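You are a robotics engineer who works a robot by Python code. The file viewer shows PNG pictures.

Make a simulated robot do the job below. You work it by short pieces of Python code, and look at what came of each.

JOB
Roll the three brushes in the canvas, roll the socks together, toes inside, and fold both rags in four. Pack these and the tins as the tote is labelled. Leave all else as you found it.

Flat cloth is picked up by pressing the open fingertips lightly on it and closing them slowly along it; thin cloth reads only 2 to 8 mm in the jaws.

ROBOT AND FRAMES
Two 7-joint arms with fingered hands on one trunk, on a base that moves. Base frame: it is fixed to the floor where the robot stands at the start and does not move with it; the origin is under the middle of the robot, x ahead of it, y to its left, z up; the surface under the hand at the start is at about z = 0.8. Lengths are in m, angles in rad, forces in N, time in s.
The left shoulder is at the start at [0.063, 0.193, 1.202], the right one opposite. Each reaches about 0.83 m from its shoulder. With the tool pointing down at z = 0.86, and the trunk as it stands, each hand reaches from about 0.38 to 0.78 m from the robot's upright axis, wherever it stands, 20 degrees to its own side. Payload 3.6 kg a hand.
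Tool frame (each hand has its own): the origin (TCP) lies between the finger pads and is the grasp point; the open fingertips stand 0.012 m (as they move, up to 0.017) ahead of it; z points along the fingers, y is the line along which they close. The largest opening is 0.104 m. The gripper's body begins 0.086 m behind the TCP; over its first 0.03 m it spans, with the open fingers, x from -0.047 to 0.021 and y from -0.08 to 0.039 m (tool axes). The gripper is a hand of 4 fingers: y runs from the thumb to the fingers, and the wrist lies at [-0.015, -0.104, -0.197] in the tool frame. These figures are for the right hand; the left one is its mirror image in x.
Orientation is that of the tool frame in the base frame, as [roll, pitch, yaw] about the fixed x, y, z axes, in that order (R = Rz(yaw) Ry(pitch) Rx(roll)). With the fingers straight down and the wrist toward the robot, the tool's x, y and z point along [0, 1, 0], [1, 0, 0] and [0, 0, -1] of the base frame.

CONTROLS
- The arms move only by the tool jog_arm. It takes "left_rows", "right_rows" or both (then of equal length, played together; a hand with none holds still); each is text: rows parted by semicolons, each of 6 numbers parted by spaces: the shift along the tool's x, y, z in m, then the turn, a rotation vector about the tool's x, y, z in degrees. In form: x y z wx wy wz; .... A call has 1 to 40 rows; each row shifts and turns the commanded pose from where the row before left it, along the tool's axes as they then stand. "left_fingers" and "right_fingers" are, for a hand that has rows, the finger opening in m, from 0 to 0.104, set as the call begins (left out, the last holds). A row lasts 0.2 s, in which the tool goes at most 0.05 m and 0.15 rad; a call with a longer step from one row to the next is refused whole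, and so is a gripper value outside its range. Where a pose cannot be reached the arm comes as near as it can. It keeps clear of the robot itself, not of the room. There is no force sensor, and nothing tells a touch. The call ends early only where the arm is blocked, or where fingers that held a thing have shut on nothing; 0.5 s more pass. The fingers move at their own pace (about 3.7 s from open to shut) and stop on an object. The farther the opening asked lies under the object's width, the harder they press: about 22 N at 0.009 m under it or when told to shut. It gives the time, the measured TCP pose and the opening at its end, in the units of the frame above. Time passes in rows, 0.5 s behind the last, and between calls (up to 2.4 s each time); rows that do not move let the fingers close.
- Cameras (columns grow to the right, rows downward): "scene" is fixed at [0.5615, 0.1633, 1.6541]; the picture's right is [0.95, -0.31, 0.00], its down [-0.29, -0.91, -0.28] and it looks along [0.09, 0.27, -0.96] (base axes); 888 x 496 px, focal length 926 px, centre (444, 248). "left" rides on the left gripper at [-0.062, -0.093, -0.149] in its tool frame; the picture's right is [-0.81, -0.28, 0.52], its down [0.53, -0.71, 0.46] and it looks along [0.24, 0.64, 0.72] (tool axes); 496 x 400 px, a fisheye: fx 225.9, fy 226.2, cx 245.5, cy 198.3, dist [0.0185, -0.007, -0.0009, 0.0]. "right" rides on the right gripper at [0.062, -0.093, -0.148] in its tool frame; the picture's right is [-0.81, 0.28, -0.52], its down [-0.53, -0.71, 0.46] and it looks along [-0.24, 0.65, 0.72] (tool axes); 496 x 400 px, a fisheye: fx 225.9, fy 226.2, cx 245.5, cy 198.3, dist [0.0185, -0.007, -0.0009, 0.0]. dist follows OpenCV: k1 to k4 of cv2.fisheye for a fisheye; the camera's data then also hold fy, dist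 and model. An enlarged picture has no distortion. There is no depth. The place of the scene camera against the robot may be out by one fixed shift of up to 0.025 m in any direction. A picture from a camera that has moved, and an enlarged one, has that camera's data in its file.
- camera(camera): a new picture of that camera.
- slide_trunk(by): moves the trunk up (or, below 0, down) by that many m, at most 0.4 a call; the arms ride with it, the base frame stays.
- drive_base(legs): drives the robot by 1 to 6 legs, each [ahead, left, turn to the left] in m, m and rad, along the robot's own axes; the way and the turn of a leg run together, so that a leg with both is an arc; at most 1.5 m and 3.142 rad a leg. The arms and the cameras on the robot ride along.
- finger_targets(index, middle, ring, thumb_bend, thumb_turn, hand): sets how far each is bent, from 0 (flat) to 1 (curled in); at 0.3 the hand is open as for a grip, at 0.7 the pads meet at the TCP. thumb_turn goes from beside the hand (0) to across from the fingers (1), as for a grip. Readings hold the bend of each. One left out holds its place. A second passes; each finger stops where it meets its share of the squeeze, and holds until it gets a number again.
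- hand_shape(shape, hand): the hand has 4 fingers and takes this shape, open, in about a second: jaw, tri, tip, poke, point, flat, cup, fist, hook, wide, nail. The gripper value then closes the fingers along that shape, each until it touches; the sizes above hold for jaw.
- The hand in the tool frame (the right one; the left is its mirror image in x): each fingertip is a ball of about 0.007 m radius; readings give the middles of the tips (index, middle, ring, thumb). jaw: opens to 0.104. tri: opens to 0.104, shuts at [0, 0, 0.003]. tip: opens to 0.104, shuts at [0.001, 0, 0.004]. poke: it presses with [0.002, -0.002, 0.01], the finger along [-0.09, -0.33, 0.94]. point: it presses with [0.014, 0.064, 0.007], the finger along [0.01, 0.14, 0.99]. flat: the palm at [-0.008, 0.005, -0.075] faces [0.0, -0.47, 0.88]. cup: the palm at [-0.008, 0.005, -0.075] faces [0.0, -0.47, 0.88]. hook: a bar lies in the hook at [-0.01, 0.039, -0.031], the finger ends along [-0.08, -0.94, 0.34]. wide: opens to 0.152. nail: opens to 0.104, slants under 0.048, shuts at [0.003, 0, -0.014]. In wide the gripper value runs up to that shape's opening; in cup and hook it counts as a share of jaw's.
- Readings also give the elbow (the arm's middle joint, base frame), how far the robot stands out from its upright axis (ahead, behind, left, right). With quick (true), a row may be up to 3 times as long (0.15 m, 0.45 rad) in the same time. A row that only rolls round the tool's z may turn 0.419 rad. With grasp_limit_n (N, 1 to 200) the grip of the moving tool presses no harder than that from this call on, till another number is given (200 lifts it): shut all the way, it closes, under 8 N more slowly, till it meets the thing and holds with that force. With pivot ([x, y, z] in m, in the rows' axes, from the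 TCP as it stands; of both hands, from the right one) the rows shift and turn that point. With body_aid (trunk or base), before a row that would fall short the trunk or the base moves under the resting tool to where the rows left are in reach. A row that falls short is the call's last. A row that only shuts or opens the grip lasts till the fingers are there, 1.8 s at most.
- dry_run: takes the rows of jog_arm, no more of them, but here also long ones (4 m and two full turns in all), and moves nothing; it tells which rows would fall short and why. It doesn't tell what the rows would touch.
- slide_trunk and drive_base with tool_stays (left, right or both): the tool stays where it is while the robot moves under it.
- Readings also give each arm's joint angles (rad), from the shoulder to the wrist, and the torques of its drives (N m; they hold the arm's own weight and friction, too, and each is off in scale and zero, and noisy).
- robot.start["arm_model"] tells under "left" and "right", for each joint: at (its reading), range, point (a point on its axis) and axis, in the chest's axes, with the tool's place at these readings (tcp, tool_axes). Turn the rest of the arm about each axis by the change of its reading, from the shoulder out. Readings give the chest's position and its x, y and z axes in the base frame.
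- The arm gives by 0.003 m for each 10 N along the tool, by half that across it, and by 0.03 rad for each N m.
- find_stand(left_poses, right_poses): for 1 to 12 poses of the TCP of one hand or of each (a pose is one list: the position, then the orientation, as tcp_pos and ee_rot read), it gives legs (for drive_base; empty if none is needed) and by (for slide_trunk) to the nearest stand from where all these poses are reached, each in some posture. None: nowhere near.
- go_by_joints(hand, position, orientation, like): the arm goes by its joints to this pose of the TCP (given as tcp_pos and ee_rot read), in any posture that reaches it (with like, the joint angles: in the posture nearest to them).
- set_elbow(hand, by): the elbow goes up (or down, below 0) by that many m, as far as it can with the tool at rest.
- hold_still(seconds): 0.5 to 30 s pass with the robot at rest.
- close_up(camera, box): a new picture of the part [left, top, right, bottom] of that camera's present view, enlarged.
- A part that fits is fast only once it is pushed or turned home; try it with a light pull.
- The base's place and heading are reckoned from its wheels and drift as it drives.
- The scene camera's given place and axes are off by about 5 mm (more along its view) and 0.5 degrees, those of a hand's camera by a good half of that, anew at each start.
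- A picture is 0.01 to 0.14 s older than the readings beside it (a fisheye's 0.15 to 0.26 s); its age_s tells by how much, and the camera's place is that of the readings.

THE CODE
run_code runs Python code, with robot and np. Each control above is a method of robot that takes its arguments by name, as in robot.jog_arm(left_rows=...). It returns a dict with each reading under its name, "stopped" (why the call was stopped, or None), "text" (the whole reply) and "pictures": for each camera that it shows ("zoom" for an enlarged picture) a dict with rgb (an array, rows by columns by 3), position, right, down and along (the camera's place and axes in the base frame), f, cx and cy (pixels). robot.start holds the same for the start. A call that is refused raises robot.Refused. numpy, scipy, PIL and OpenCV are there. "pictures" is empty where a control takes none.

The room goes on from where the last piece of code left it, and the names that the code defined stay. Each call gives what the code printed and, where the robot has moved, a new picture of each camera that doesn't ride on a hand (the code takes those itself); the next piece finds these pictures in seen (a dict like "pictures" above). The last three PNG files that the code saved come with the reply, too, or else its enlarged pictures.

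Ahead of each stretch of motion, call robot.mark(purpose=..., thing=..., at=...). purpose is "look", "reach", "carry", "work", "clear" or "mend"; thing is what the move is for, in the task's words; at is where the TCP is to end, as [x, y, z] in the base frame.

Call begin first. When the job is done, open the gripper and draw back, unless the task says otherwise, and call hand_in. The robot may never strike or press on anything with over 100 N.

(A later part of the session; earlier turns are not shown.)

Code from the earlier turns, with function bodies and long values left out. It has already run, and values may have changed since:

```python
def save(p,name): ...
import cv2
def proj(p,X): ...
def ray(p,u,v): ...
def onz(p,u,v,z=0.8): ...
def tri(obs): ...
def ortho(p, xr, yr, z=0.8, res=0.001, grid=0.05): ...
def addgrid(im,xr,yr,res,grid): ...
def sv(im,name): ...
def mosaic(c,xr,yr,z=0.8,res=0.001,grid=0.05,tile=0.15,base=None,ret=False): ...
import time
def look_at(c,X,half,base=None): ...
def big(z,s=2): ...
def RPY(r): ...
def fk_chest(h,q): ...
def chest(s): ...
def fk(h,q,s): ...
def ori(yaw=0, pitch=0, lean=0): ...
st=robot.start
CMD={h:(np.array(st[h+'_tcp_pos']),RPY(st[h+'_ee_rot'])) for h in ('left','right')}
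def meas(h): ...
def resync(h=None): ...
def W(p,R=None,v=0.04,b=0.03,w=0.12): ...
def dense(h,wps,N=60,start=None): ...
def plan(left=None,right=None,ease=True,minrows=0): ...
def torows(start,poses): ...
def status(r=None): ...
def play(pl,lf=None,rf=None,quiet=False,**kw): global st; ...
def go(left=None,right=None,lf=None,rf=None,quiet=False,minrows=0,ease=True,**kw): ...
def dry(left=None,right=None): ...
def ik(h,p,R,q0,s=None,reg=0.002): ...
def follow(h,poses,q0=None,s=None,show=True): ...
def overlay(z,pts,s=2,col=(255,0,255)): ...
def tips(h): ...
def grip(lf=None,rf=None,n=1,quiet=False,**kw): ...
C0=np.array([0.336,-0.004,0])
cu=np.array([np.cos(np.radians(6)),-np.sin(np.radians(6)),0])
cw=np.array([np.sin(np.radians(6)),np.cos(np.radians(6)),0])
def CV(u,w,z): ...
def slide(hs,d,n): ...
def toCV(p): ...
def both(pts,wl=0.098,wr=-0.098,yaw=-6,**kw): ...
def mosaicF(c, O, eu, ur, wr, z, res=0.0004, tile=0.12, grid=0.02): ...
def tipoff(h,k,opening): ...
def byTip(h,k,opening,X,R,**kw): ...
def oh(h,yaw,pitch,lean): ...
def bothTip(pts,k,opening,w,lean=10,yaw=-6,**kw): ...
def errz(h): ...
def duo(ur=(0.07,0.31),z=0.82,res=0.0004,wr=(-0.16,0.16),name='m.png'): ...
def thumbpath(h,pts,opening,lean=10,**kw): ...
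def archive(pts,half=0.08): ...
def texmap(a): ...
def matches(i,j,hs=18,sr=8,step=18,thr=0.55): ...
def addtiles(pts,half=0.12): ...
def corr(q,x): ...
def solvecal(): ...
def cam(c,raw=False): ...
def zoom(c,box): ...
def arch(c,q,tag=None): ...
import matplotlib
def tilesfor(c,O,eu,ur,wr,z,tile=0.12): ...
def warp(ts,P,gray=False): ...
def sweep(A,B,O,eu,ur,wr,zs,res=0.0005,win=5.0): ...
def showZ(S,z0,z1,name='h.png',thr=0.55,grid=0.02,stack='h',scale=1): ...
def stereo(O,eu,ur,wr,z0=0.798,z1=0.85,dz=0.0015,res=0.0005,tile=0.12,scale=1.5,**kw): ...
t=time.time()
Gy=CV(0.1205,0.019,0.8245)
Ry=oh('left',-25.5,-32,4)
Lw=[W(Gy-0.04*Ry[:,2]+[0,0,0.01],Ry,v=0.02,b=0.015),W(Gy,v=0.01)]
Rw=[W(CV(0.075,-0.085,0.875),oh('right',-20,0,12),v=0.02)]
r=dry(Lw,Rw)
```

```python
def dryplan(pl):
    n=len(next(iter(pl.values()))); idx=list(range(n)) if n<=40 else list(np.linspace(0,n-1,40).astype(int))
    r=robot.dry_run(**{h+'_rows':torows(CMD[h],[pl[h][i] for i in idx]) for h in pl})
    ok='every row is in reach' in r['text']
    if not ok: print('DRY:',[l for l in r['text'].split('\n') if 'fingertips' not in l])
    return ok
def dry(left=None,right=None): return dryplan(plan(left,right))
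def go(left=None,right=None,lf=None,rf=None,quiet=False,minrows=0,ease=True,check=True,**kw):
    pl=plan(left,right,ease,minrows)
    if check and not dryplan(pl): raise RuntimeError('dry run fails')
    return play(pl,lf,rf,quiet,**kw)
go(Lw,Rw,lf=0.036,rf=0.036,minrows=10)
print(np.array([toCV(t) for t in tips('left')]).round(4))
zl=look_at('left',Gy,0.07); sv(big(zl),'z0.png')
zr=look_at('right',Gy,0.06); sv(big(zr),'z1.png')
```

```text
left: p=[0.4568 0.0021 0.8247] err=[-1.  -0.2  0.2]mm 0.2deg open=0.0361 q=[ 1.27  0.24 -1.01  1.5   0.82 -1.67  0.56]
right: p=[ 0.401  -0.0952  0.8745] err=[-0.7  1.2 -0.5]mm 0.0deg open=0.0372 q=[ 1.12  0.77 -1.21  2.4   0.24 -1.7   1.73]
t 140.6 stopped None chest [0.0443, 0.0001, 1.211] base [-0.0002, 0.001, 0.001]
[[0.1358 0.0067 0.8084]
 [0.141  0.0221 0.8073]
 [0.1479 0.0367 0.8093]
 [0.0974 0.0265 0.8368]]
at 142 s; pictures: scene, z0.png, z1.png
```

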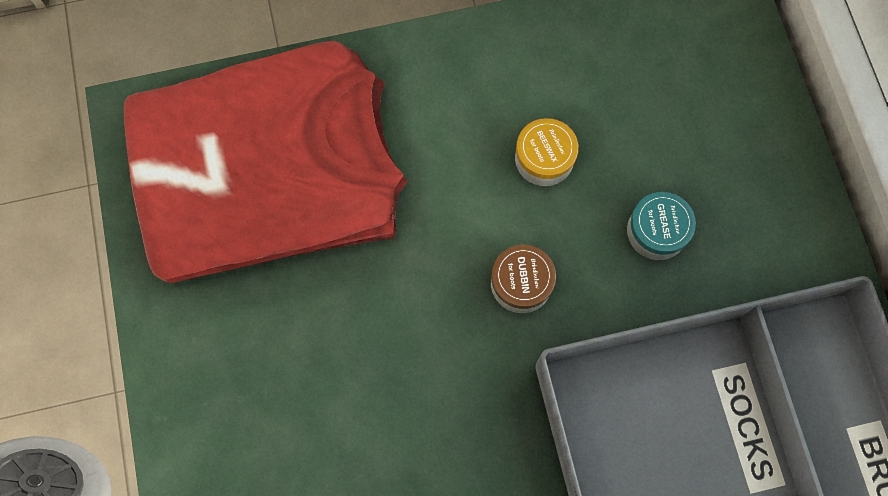

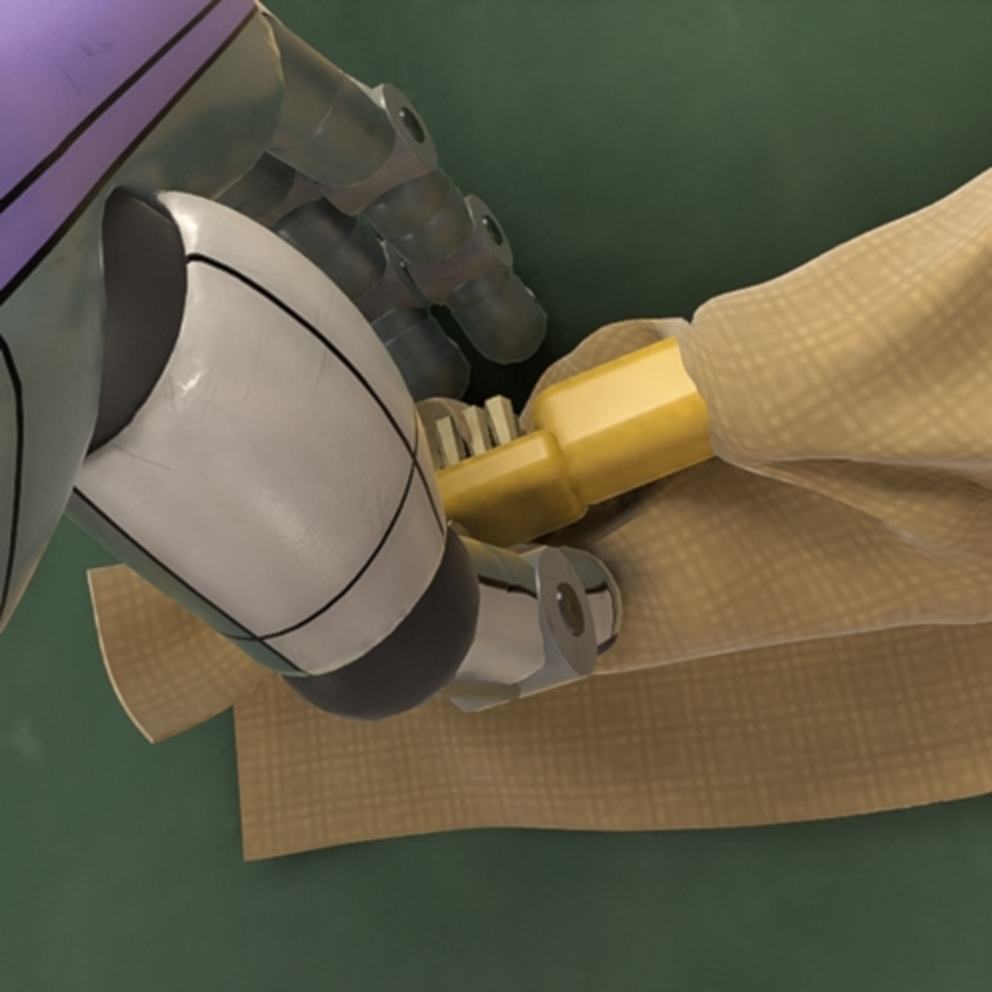

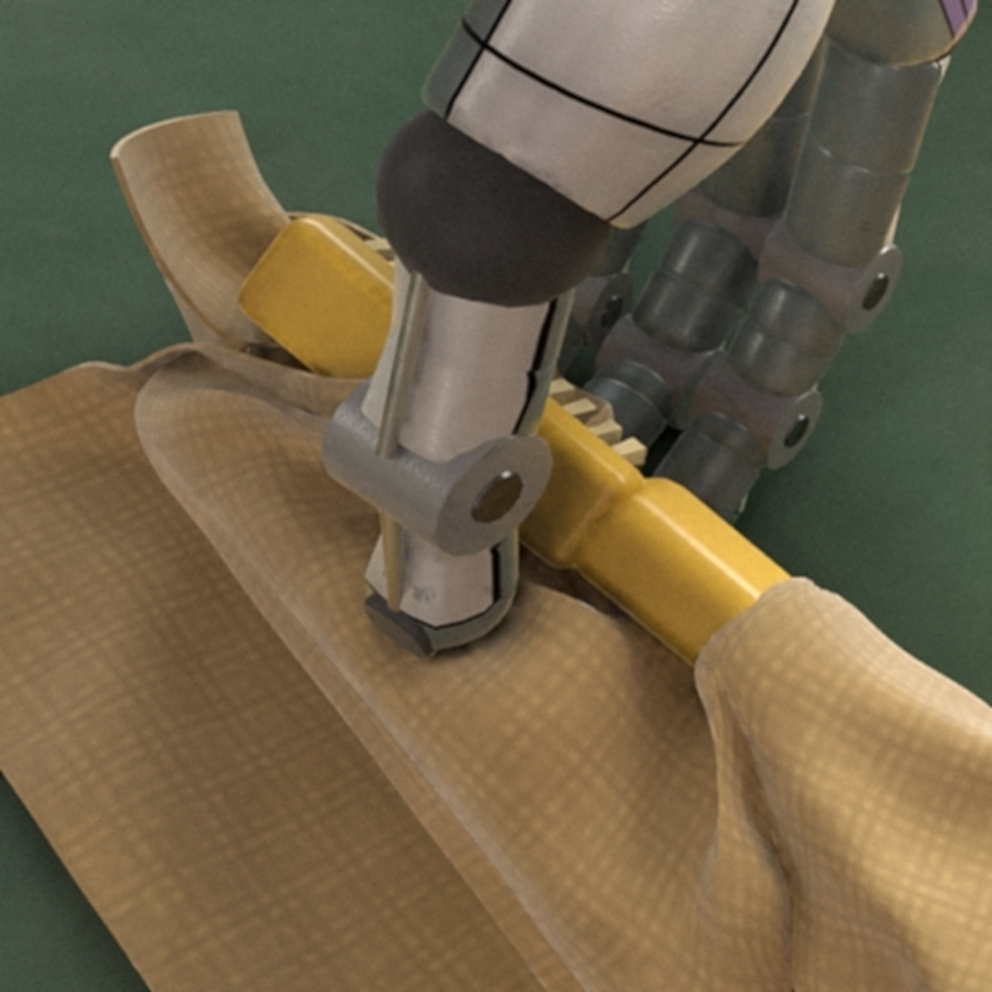

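```python
Gy=CV(0.1235,0.018,0.8305); Ry=oh('left',-25.5,-26,4)
go([W(Gy,Ry,v=0.008)],quiet=True)
grip(lf=0.0,n=3,grasp_limit_n=5)
print(st['left_fingertips'])
zr0=look_at('right',Gy,0.06)
ay=0.33*cu+0.94*cw+np.array([0,0,0.11])
go([W(Gy+0.025*ay,v=0.006)])
zl=look_at('left',Gy,0.09); sv(big(zl),'z0.png')
zr=look_at('right',Gy,0.08); sv(np.hstack([big(zr0,1.6),big(zr,1.6)]),'z1.png')
```

```text
left: p=[0.4597 0.0005 0.8308] err=[-1.  -0.5  0.3]mm 0.2deg open=0.0048 q=[ 1.24  0.29 -1.    1.61  0.77 -1.62  0.58]
right: p=[ 0.4014 -0.0958  0.8746] err=[-0.3  0.6 -0.4]mm 0.1deg open=0.0372 q=[ 1.12  0.78 -1.21  2.4   0.24 -1.7   1.73]
t 147.9 stopped None chest [0.0443, -0.0001, 1.211] base [-0.0002, 0.001, 0.001]
[[-0.0063, -0.0002, 0.0032], [0.0119, 0.0042, 0.0064], [0.0277, 0.0047, 0.0024], [0.0015, -0.028, 0.0043]]
left: p=[0.4705 0.0228 0.8335] err=[-0.9 -0.7  0.2]mm 0.4deg open=0.0042 q=[ 1.24  0.33 -0.97  1.6   0.8  -1.61  0.53]
right: p=[ 0.4012 -0.0959  0.8746] err=[-0.5  0.5 -0.4]mm 0.2deg open=0.0372 q=[ 1.12  0.78 -1.21  2.4   0.24 -1.7   1.73]
t 150.1 stopped None chest [0.0443, 0.0, 1.211] base [-0.0002, 0.001, 0.001]
at 151 s; pictures: scene, z0.png, z1.png
```

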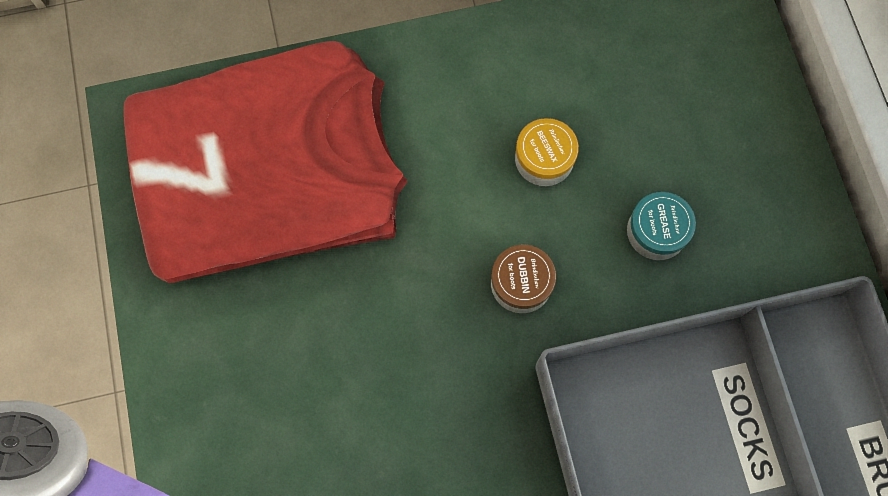

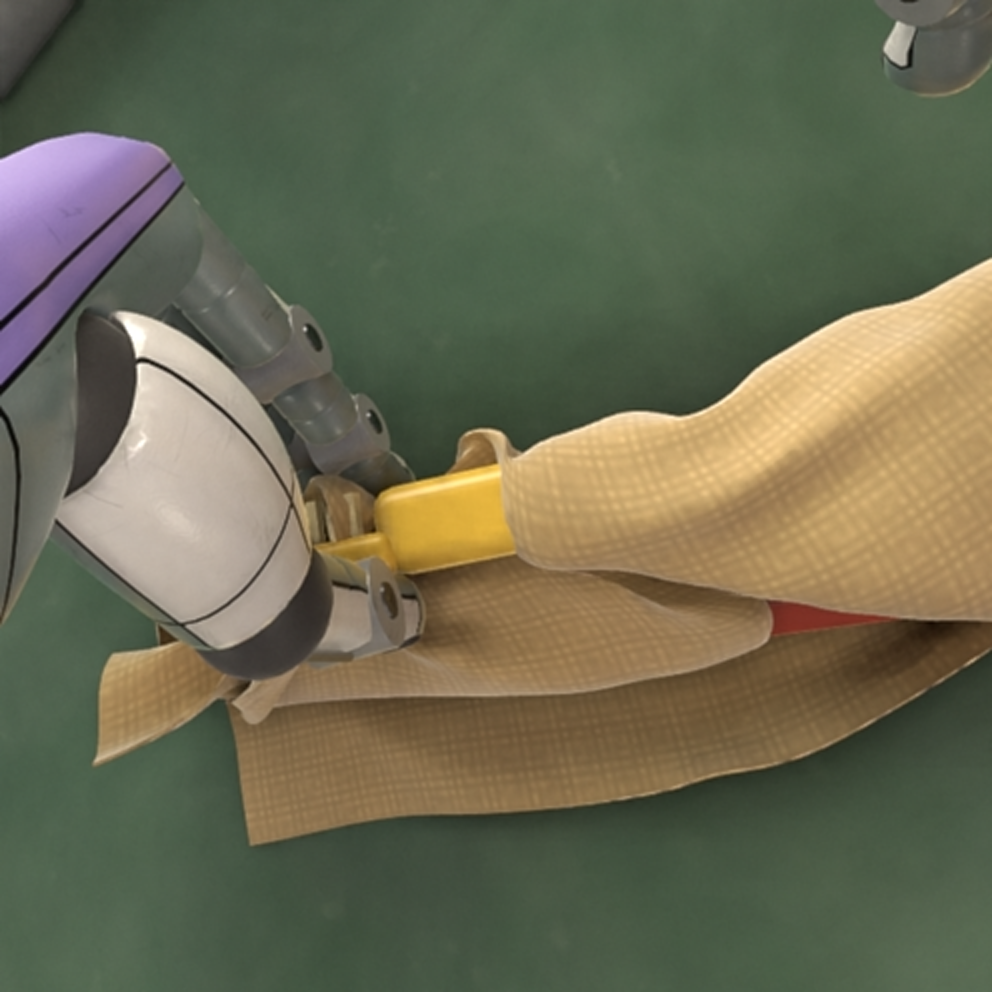

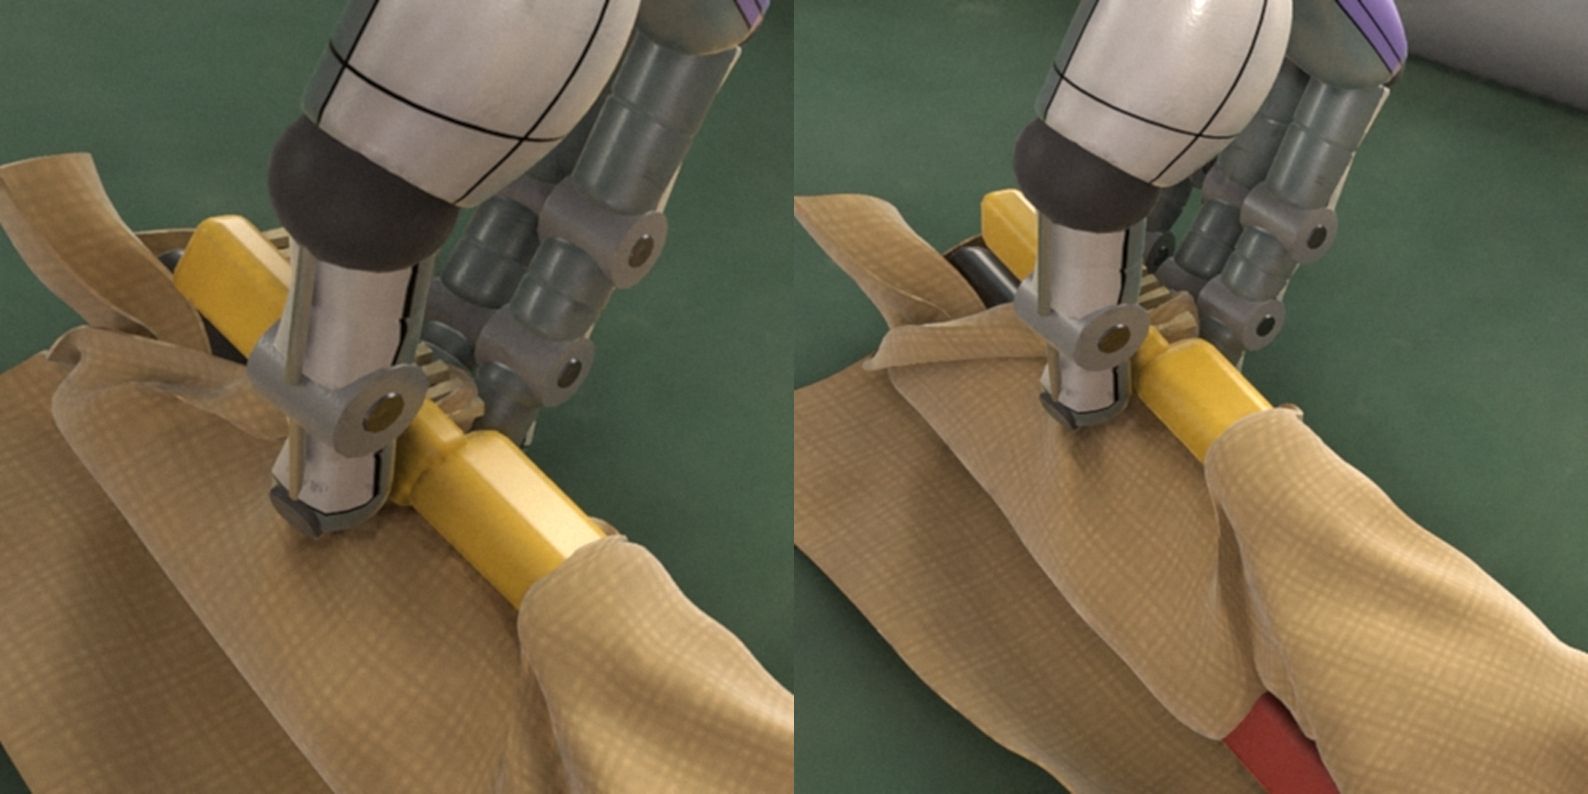

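```python
grip(lf=0.04,n=4,quiet=True)
go([W(CMD['left'][0]+[0.0,0.012,0.022],v=0.012,b=0.01),W(CV(0.13,0.095,0.875),oh('left',-25,-5,8),v=0.02)],[W(CV(0.085,-0.085,0.88),oh('right',-22,0,10),v=0.02)])
S=stereo(C0,cu,(-0.01,0.2),(-0.13,0.15))
zl=look_at('left',CV(0.12,0.05,0.82),0.07); sv(big(zl),'z0.png')
zr=look_at('right',CV(0.10,0.0,0.82),0.10); sv(big(zr),'z1.png')
```

```text
left: p=[0.4748 0.0764 0.8748] err=[-0.4 -0.5 -0.2]mm 0.3deg open=0.0393 q=[ 1.05  0.64 -0.79  2.    0.75 -1.35  0.55]
right: p=[ 0.4112 -0.0963  0.879 ] err=[-0.4  1.1 -1. ]mm 0.4deg open=0.0372 q=[ 1.14  0.74 -1.2   2.37  0.26 -1.76  1.72]
t 158.0 stopped None chest [0.0444, -0.0001, 1.211] base [-0.0002, 0.001, 0.001]
at 158 s; pictures: scene, h.png, z0.png, z1.png
```

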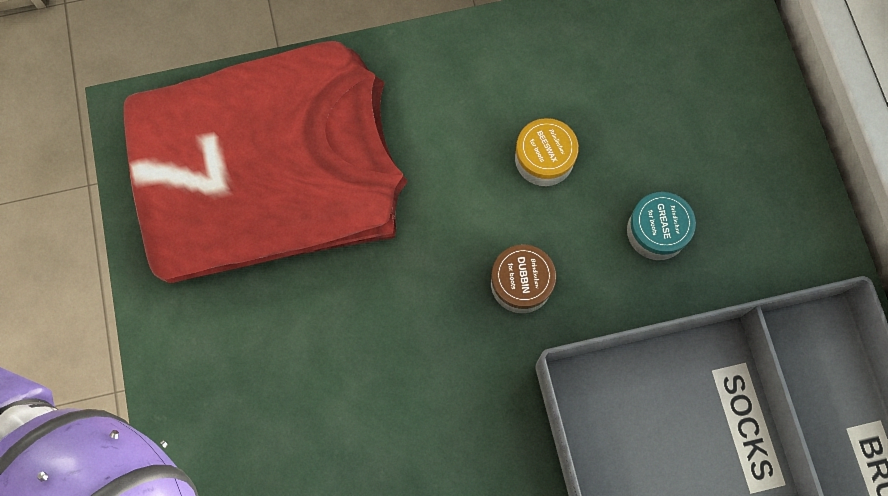

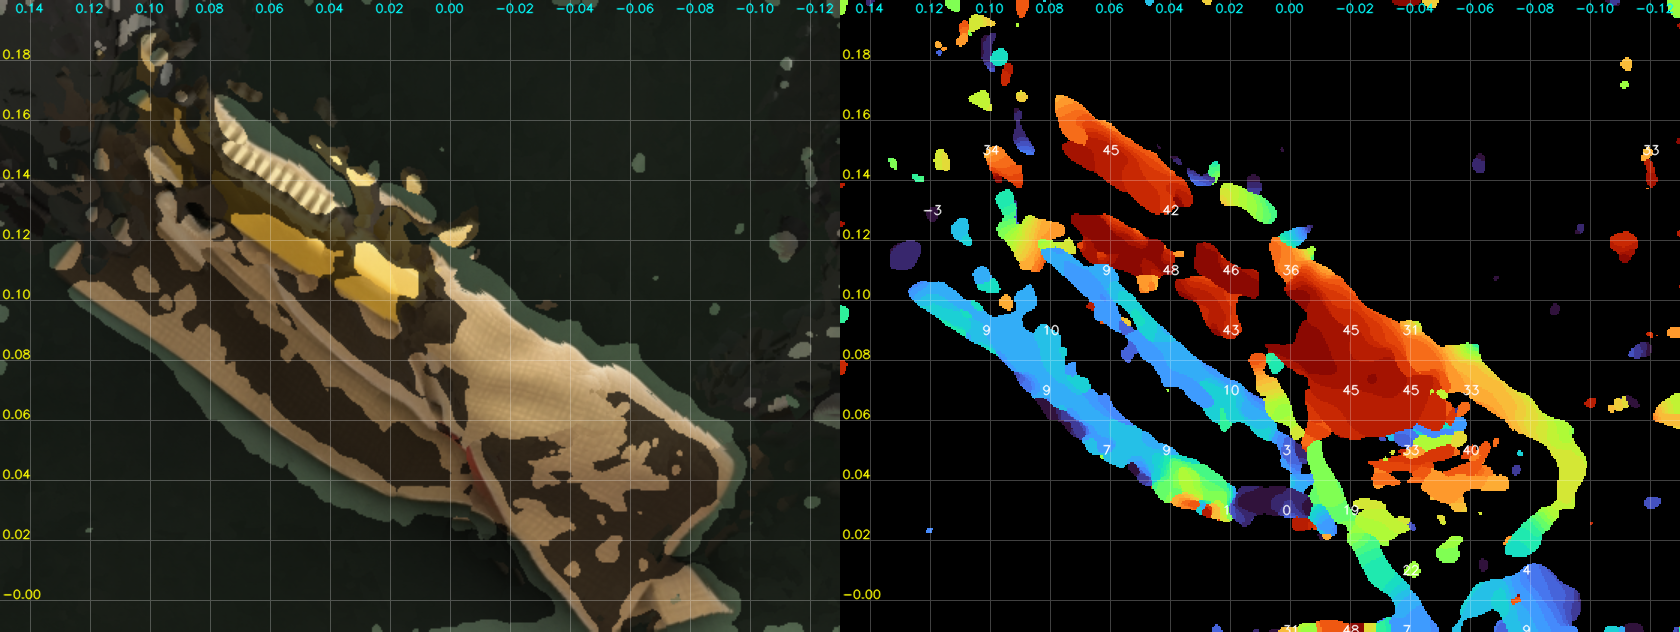

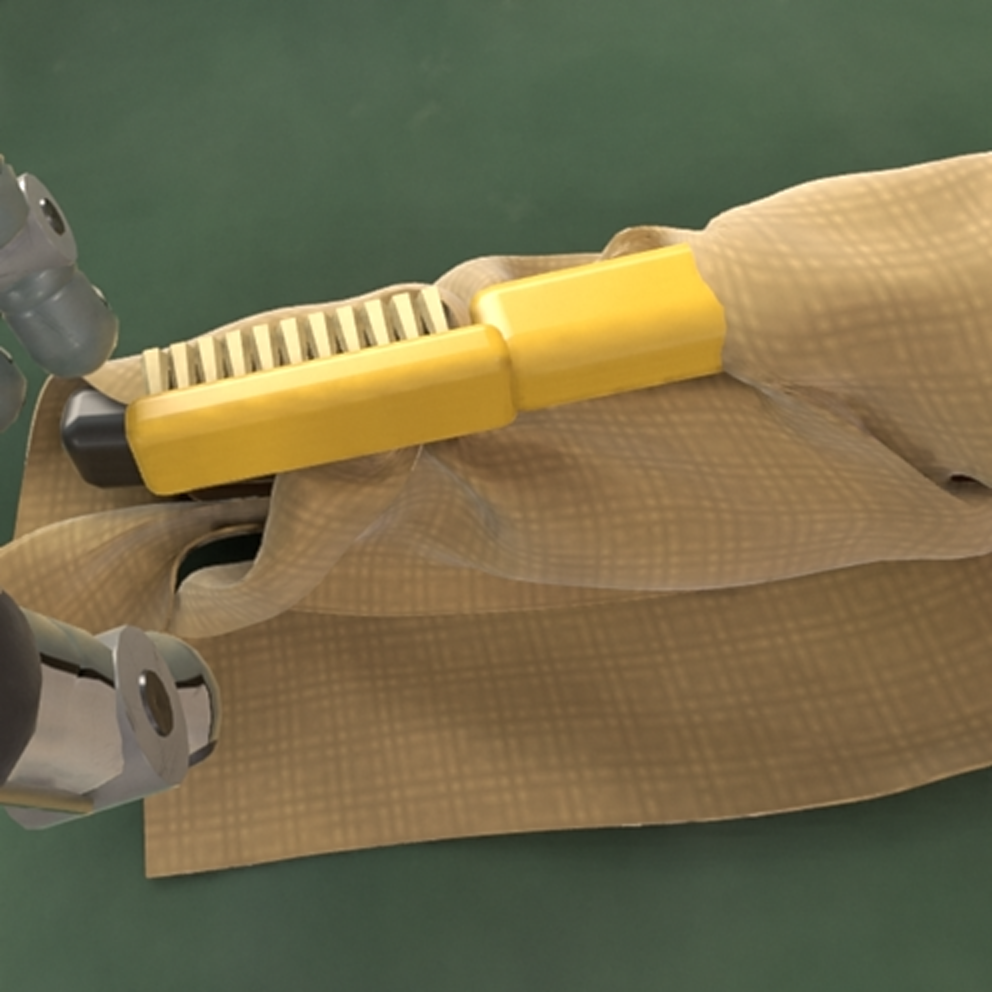

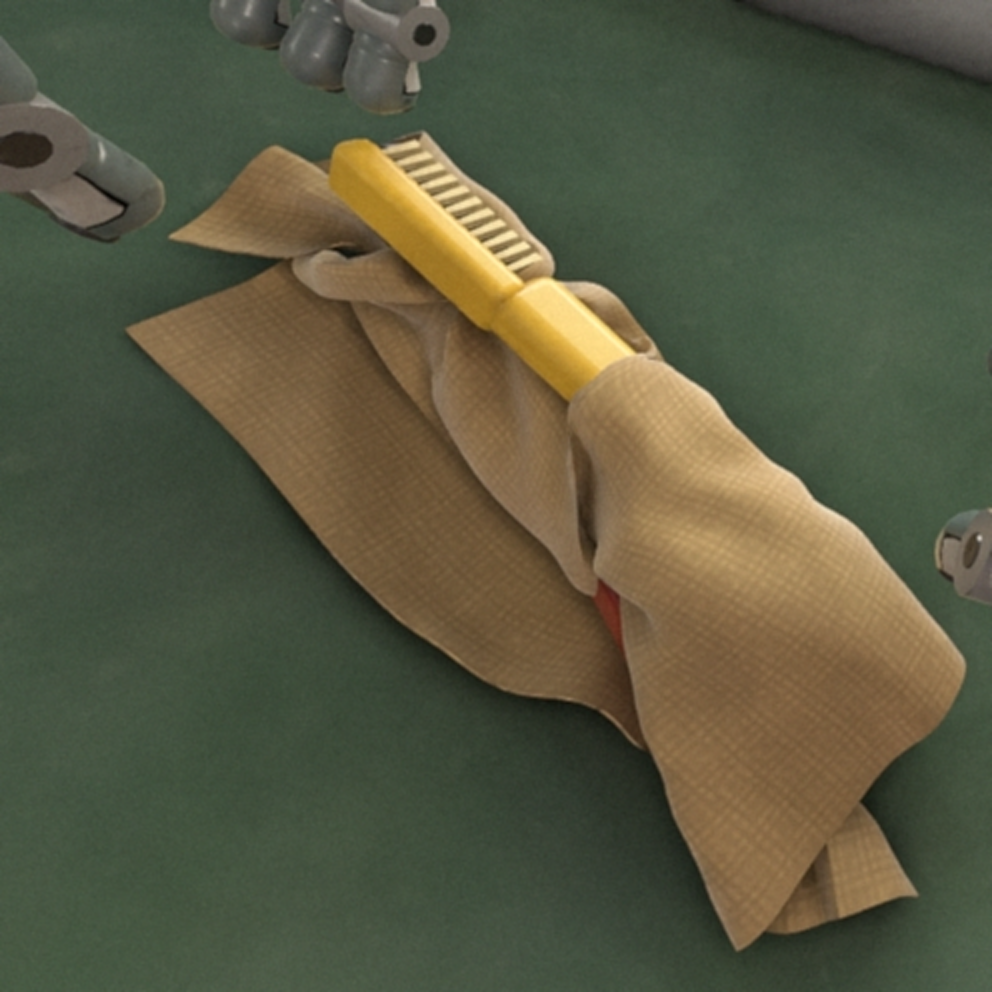

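```python
def T2(a,b,s=2):
    X,res=tri([(zl,a[0]/s,a[1]/s),(zr,b[0]/s,b[1]/s)]); return X,res
for nm,a,b in (('end top',(135,403),(364,141)),('end near low',(160,493),(333,192)),('joint top',(497,330),(524,288)),('joint low',(515,415),(488,330)),('bristle tip out',(150,349),(418,140)),('bristle tip in',(432,287),(538,262)),('entry',(692,245),(637,353)),('black end',(75,392),(385,147))):
    X,res=T2(a,b); print(nm,toCV(X).round(4),res)
duo((-0.05,0.2),z=0.835,res=0.0004)
```

```text
end top [0.1419 0.0793 0.8607] [0.0003 0.0003]
end near low [0.1353 0.086  0.8464] [0.0007 0.0007]
joint top [0.1151 0.0351 0.8527] [0.0002 0.0002]
joint low [0.1075 0.0411 0.843 ] [0.0004 0.0004]
bristle tip out [0.1497 0.0719 0.8563] [0. 0.]
bristle tip in [0.1271 0.0358 0.8492] [0.0009 0.0009]
entry [0.1068 0.0063 0.8464] [0.0005 0.0005]
black end [0.1601 0.0857 0.8407] [0.0026 0.0026]
at 158 s; pictures: m.png
```

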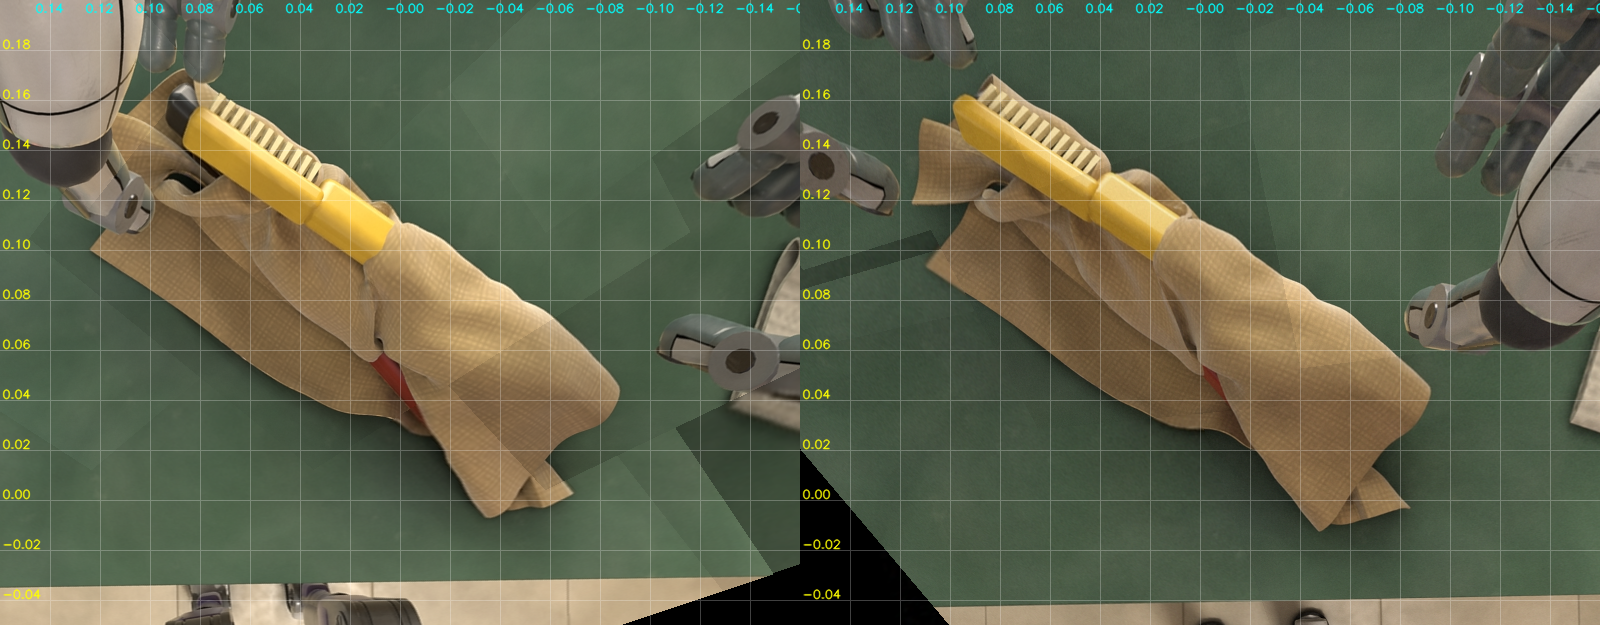

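```python
Gy=CV(0.128,0.056,0.8535); Ry=oh('left',-36.5,-6,0)
robot.mark(purpose='mend',thing='yellow brush',at=Gy.tolist())
go([W(Gy+[0,0,0.022],Ry,v=0.015,b=0.008),W(Gy,v=0.008)])
zr0=look_at('right',Gy,0.06)
grip(lf=0.0,n=5,grasp_limit_n=7,quiet=True)
print(st['left_fingertips'])
ay=0.505*cu+0.855*cw+np.array([0,0,0.12])
go([W(Gy+0.05*ay,v=0.008)])
zl=look_at('left',Gy,0.10); sv(big(zl),'z0.png')
zr=look_at('right',Gy,0.11); sv(np.hstack([big(zr0,1.6),big(zr,1.6)]),'z1.png')
```

```text
left: p=[0.4682 0.0379 0.8528] err=[-1.  -0.4 -0.7]mm 0.3deg open=0.0393 q=[ 1.12  0.54 -0.95  1.94  0.67 -1.36  0.42]
right: p=[ 0.4111 -0.0962  0.8791] err=[-0.5  1.2 -0.9]mm 0.4deg open=0.0372 q=[ 1.14  0.74 -1.2   2.37  0.26 -1.76  1.72]
t 159.8 stopped None chest [0.0444, 0.0, 1.2109] base [-0.0002, 0.001, 0.001]
[[-0.0063, 0.0075, 0.005], [0.0109, 0.0103, 0.0044], [0.0276, 0.0156, -0.0009], [-0.0001, -0.0197, 0.0036]]
left: p=[0.4981 0.0775 0.8587] err=[-0.6 -0.7 -0.8]mm 0.3deg open=0.0076 q=[ 1.15  0.61 -0.9   1.86  0.78 -1.31  0.3 ]
right: p=[ 0.4111 -0.0962  0.8791] err=[-0.5  1.2 -0.9]mm 0.4deg open=0.0372 q=[ 1.14  0.74 -1.2   2.37  0.26 -1.76  1.72]
t 164.8 stopped None chest [0.0445, 0.0, 1.2109] base [-0.0002, 0.001, 0.001]
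at 166 s; pictures: scene, z0.png, z1.png
```

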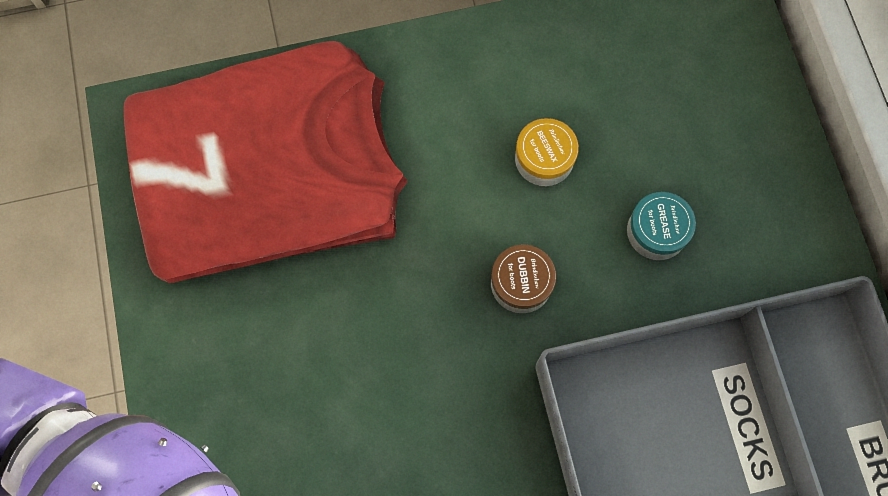

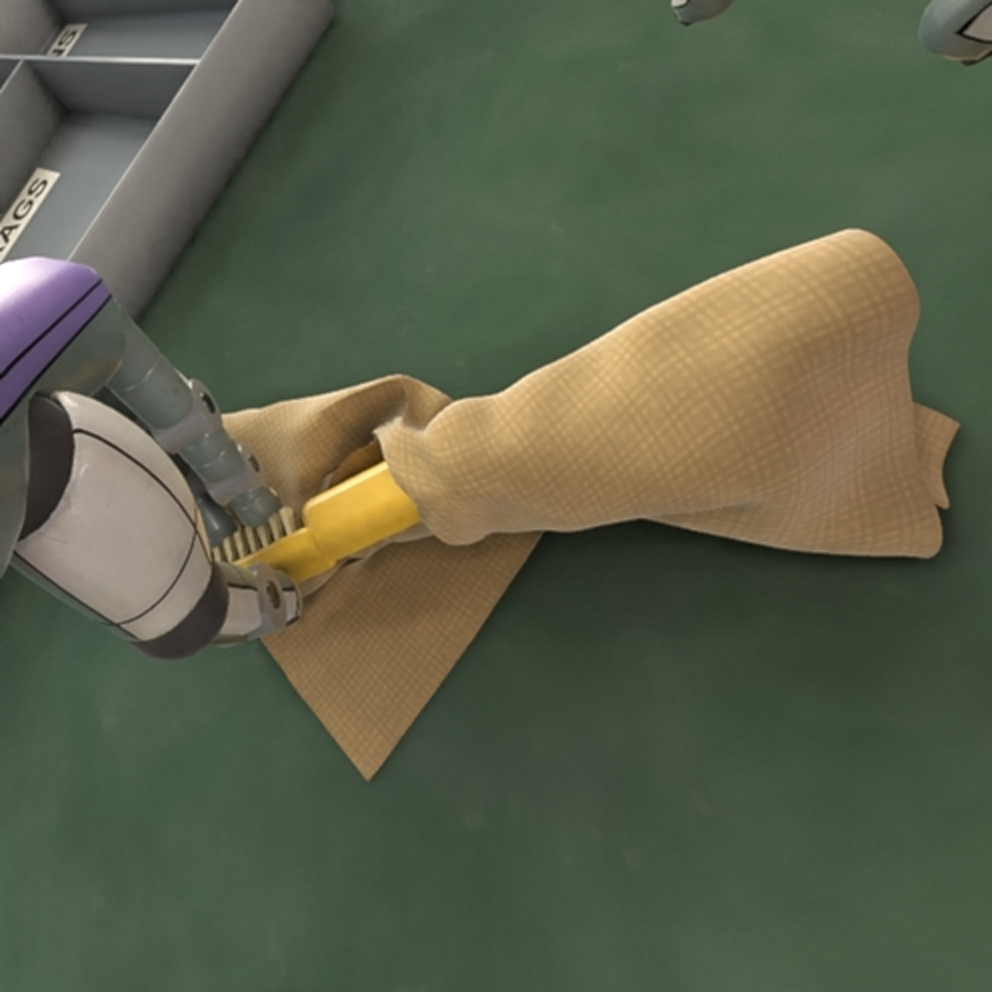

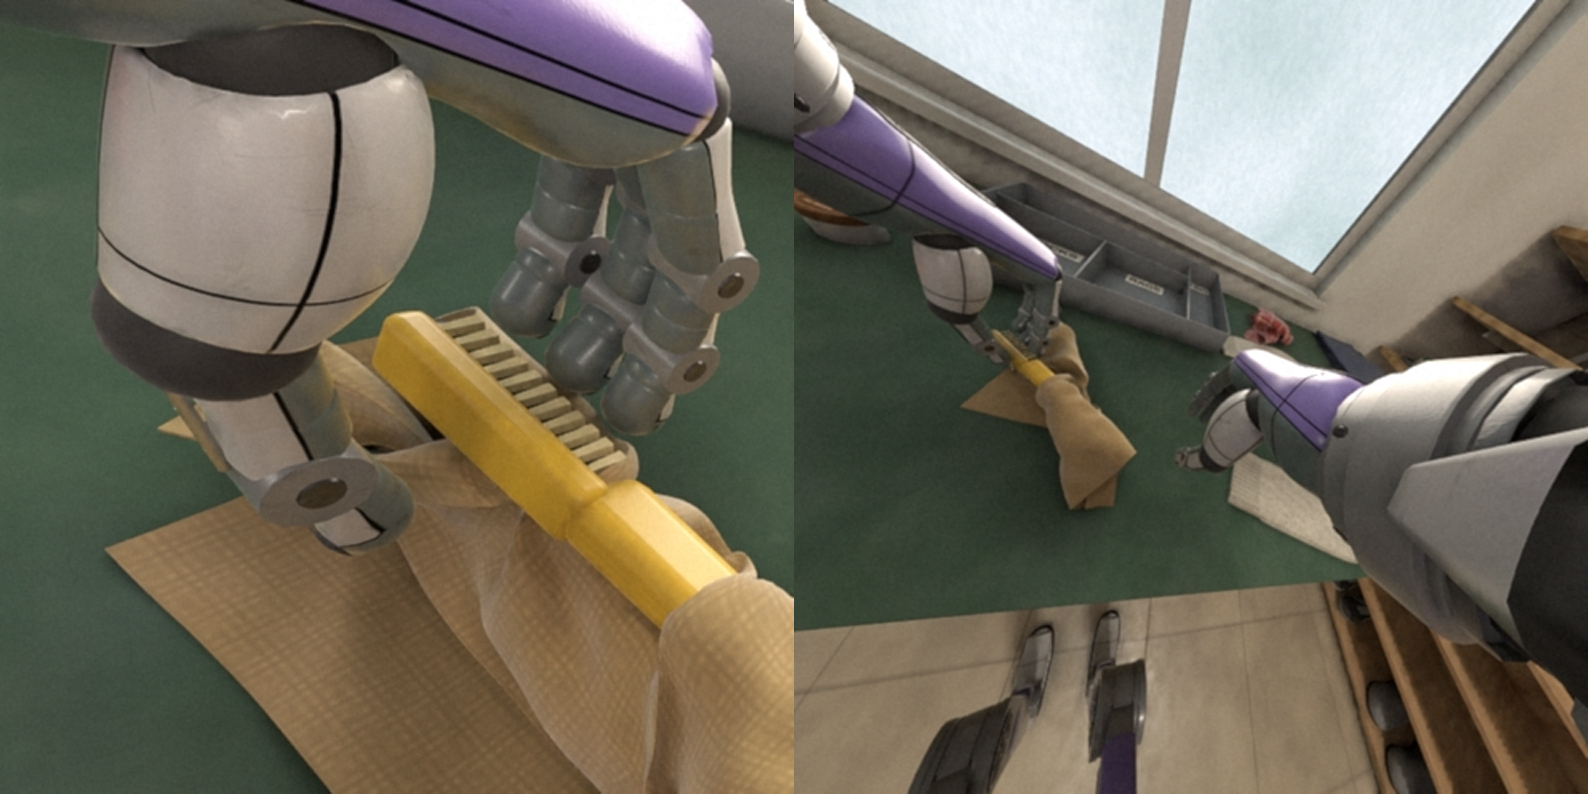

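```python
S=stereo(C0,cu,(0.0,0.22),(-0.10,0.16),z0=0.798,z1=0.875,dz=0.002)
duo((0.0,0.24),z=0.825,res=0.0004,wr=(-0.12,0.2))
```

```text
at 170 s; pictures: h.png, m.png
```

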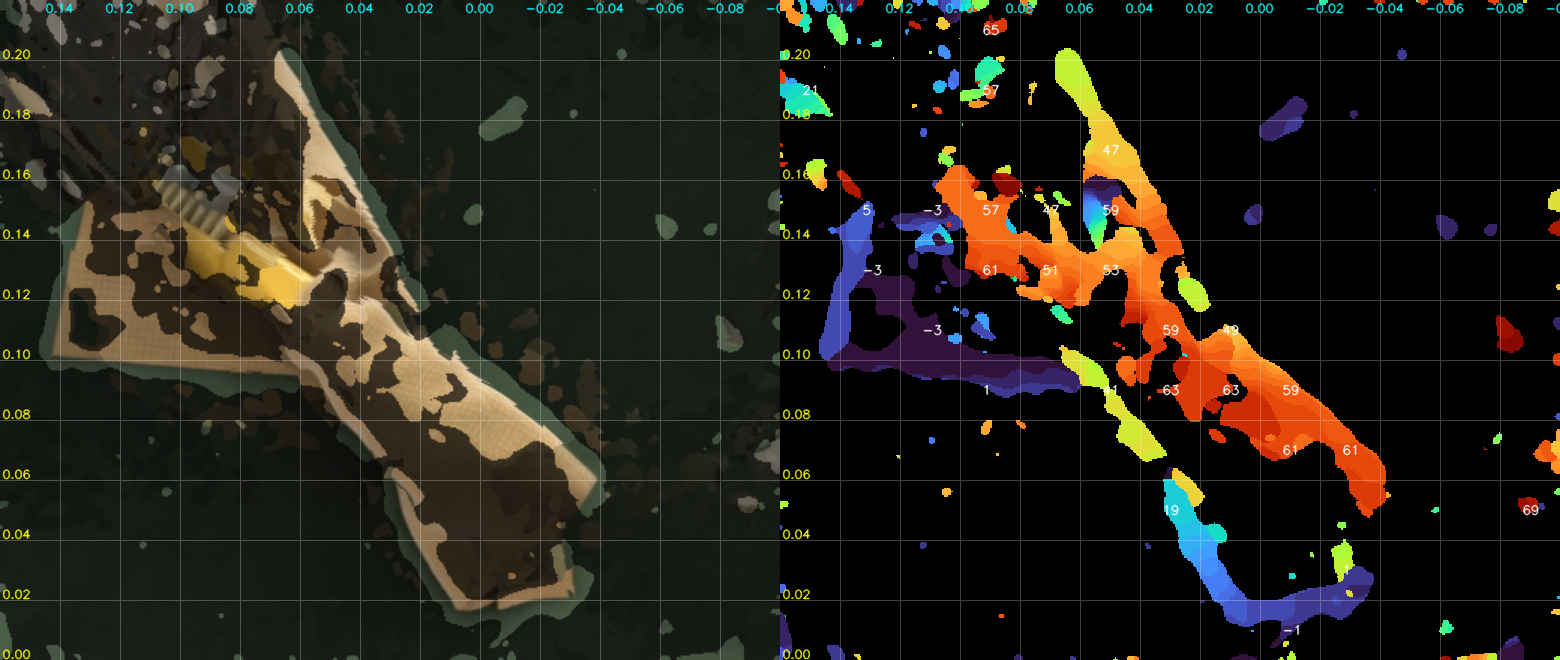

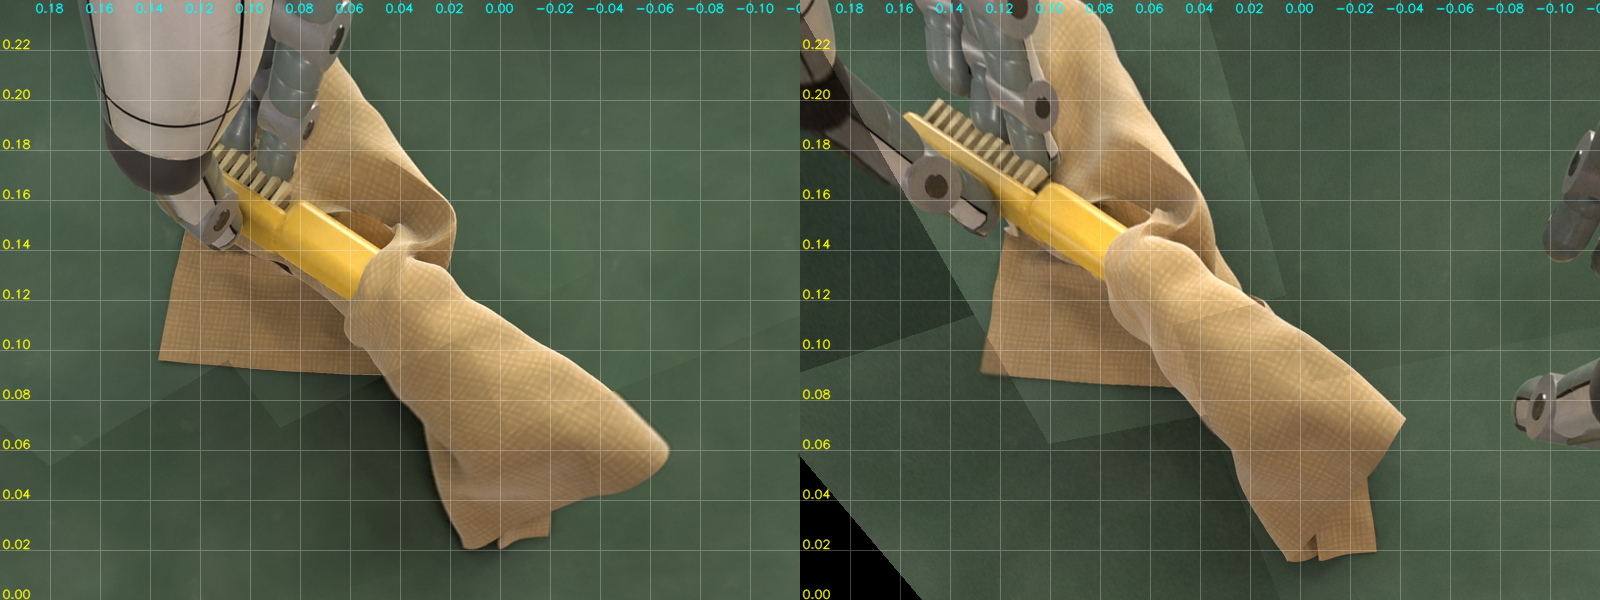

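```python
status()
zl=cam('left'); zr=cam('right')
import inspect
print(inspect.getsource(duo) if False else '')
from PIL import Image
im=Image.fromarray(np.hstack([zl['rgb'],zr['rgb']]).astype(np.uint8)).resize((1984,800),Image.LANCZOS); im.save('a.png')
s=robot.camera(camera='scene')['pictures']['scene']; Image.fromarray(s['rgb'].astype(np.uint8)).save('s.png')
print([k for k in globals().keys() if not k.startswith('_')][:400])
```

```text
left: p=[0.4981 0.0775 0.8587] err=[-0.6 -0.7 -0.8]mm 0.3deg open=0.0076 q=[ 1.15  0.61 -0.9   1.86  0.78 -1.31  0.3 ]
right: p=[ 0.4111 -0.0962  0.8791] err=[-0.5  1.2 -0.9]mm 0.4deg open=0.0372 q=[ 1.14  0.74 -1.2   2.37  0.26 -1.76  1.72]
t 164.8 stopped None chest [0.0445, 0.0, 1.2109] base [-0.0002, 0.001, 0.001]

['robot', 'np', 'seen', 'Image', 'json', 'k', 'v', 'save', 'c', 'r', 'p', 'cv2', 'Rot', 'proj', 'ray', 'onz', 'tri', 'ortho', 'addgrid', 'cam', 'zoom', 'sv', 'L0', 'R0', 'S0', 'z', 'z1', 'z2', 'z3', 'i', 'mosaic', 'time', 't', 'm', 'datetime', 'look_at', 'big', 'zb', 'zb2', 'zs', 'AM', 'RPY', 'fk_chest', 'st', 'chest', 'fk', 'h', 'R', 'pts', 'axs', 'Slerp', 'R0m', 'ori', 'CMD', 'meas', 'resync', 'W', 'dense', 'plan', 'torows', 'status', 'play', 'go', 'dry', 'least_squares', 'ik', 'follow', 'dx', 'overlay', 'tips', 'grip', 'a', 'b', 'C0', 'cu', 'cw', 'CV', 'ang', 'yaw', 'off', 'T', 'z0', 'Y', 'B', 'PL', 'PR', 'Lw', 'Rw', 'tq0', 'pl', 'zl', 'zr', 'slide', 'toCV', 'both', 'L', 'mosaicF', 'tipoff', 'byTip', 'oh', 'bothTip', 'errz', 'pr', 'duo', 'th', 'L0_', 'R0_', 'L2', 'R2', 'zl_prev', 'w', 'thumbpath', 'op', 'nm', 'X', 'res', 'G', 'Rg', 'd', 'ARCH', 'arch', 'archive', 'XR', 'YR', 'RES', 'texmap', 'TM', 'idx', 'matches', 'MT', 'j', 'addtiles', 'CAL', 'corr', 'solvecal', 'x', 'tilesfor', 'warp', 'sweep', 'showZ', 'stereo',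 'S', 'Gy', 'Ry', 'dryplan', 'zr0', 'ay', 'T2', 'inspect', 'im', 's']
at 170 s; pictures: a.png, s.png
```

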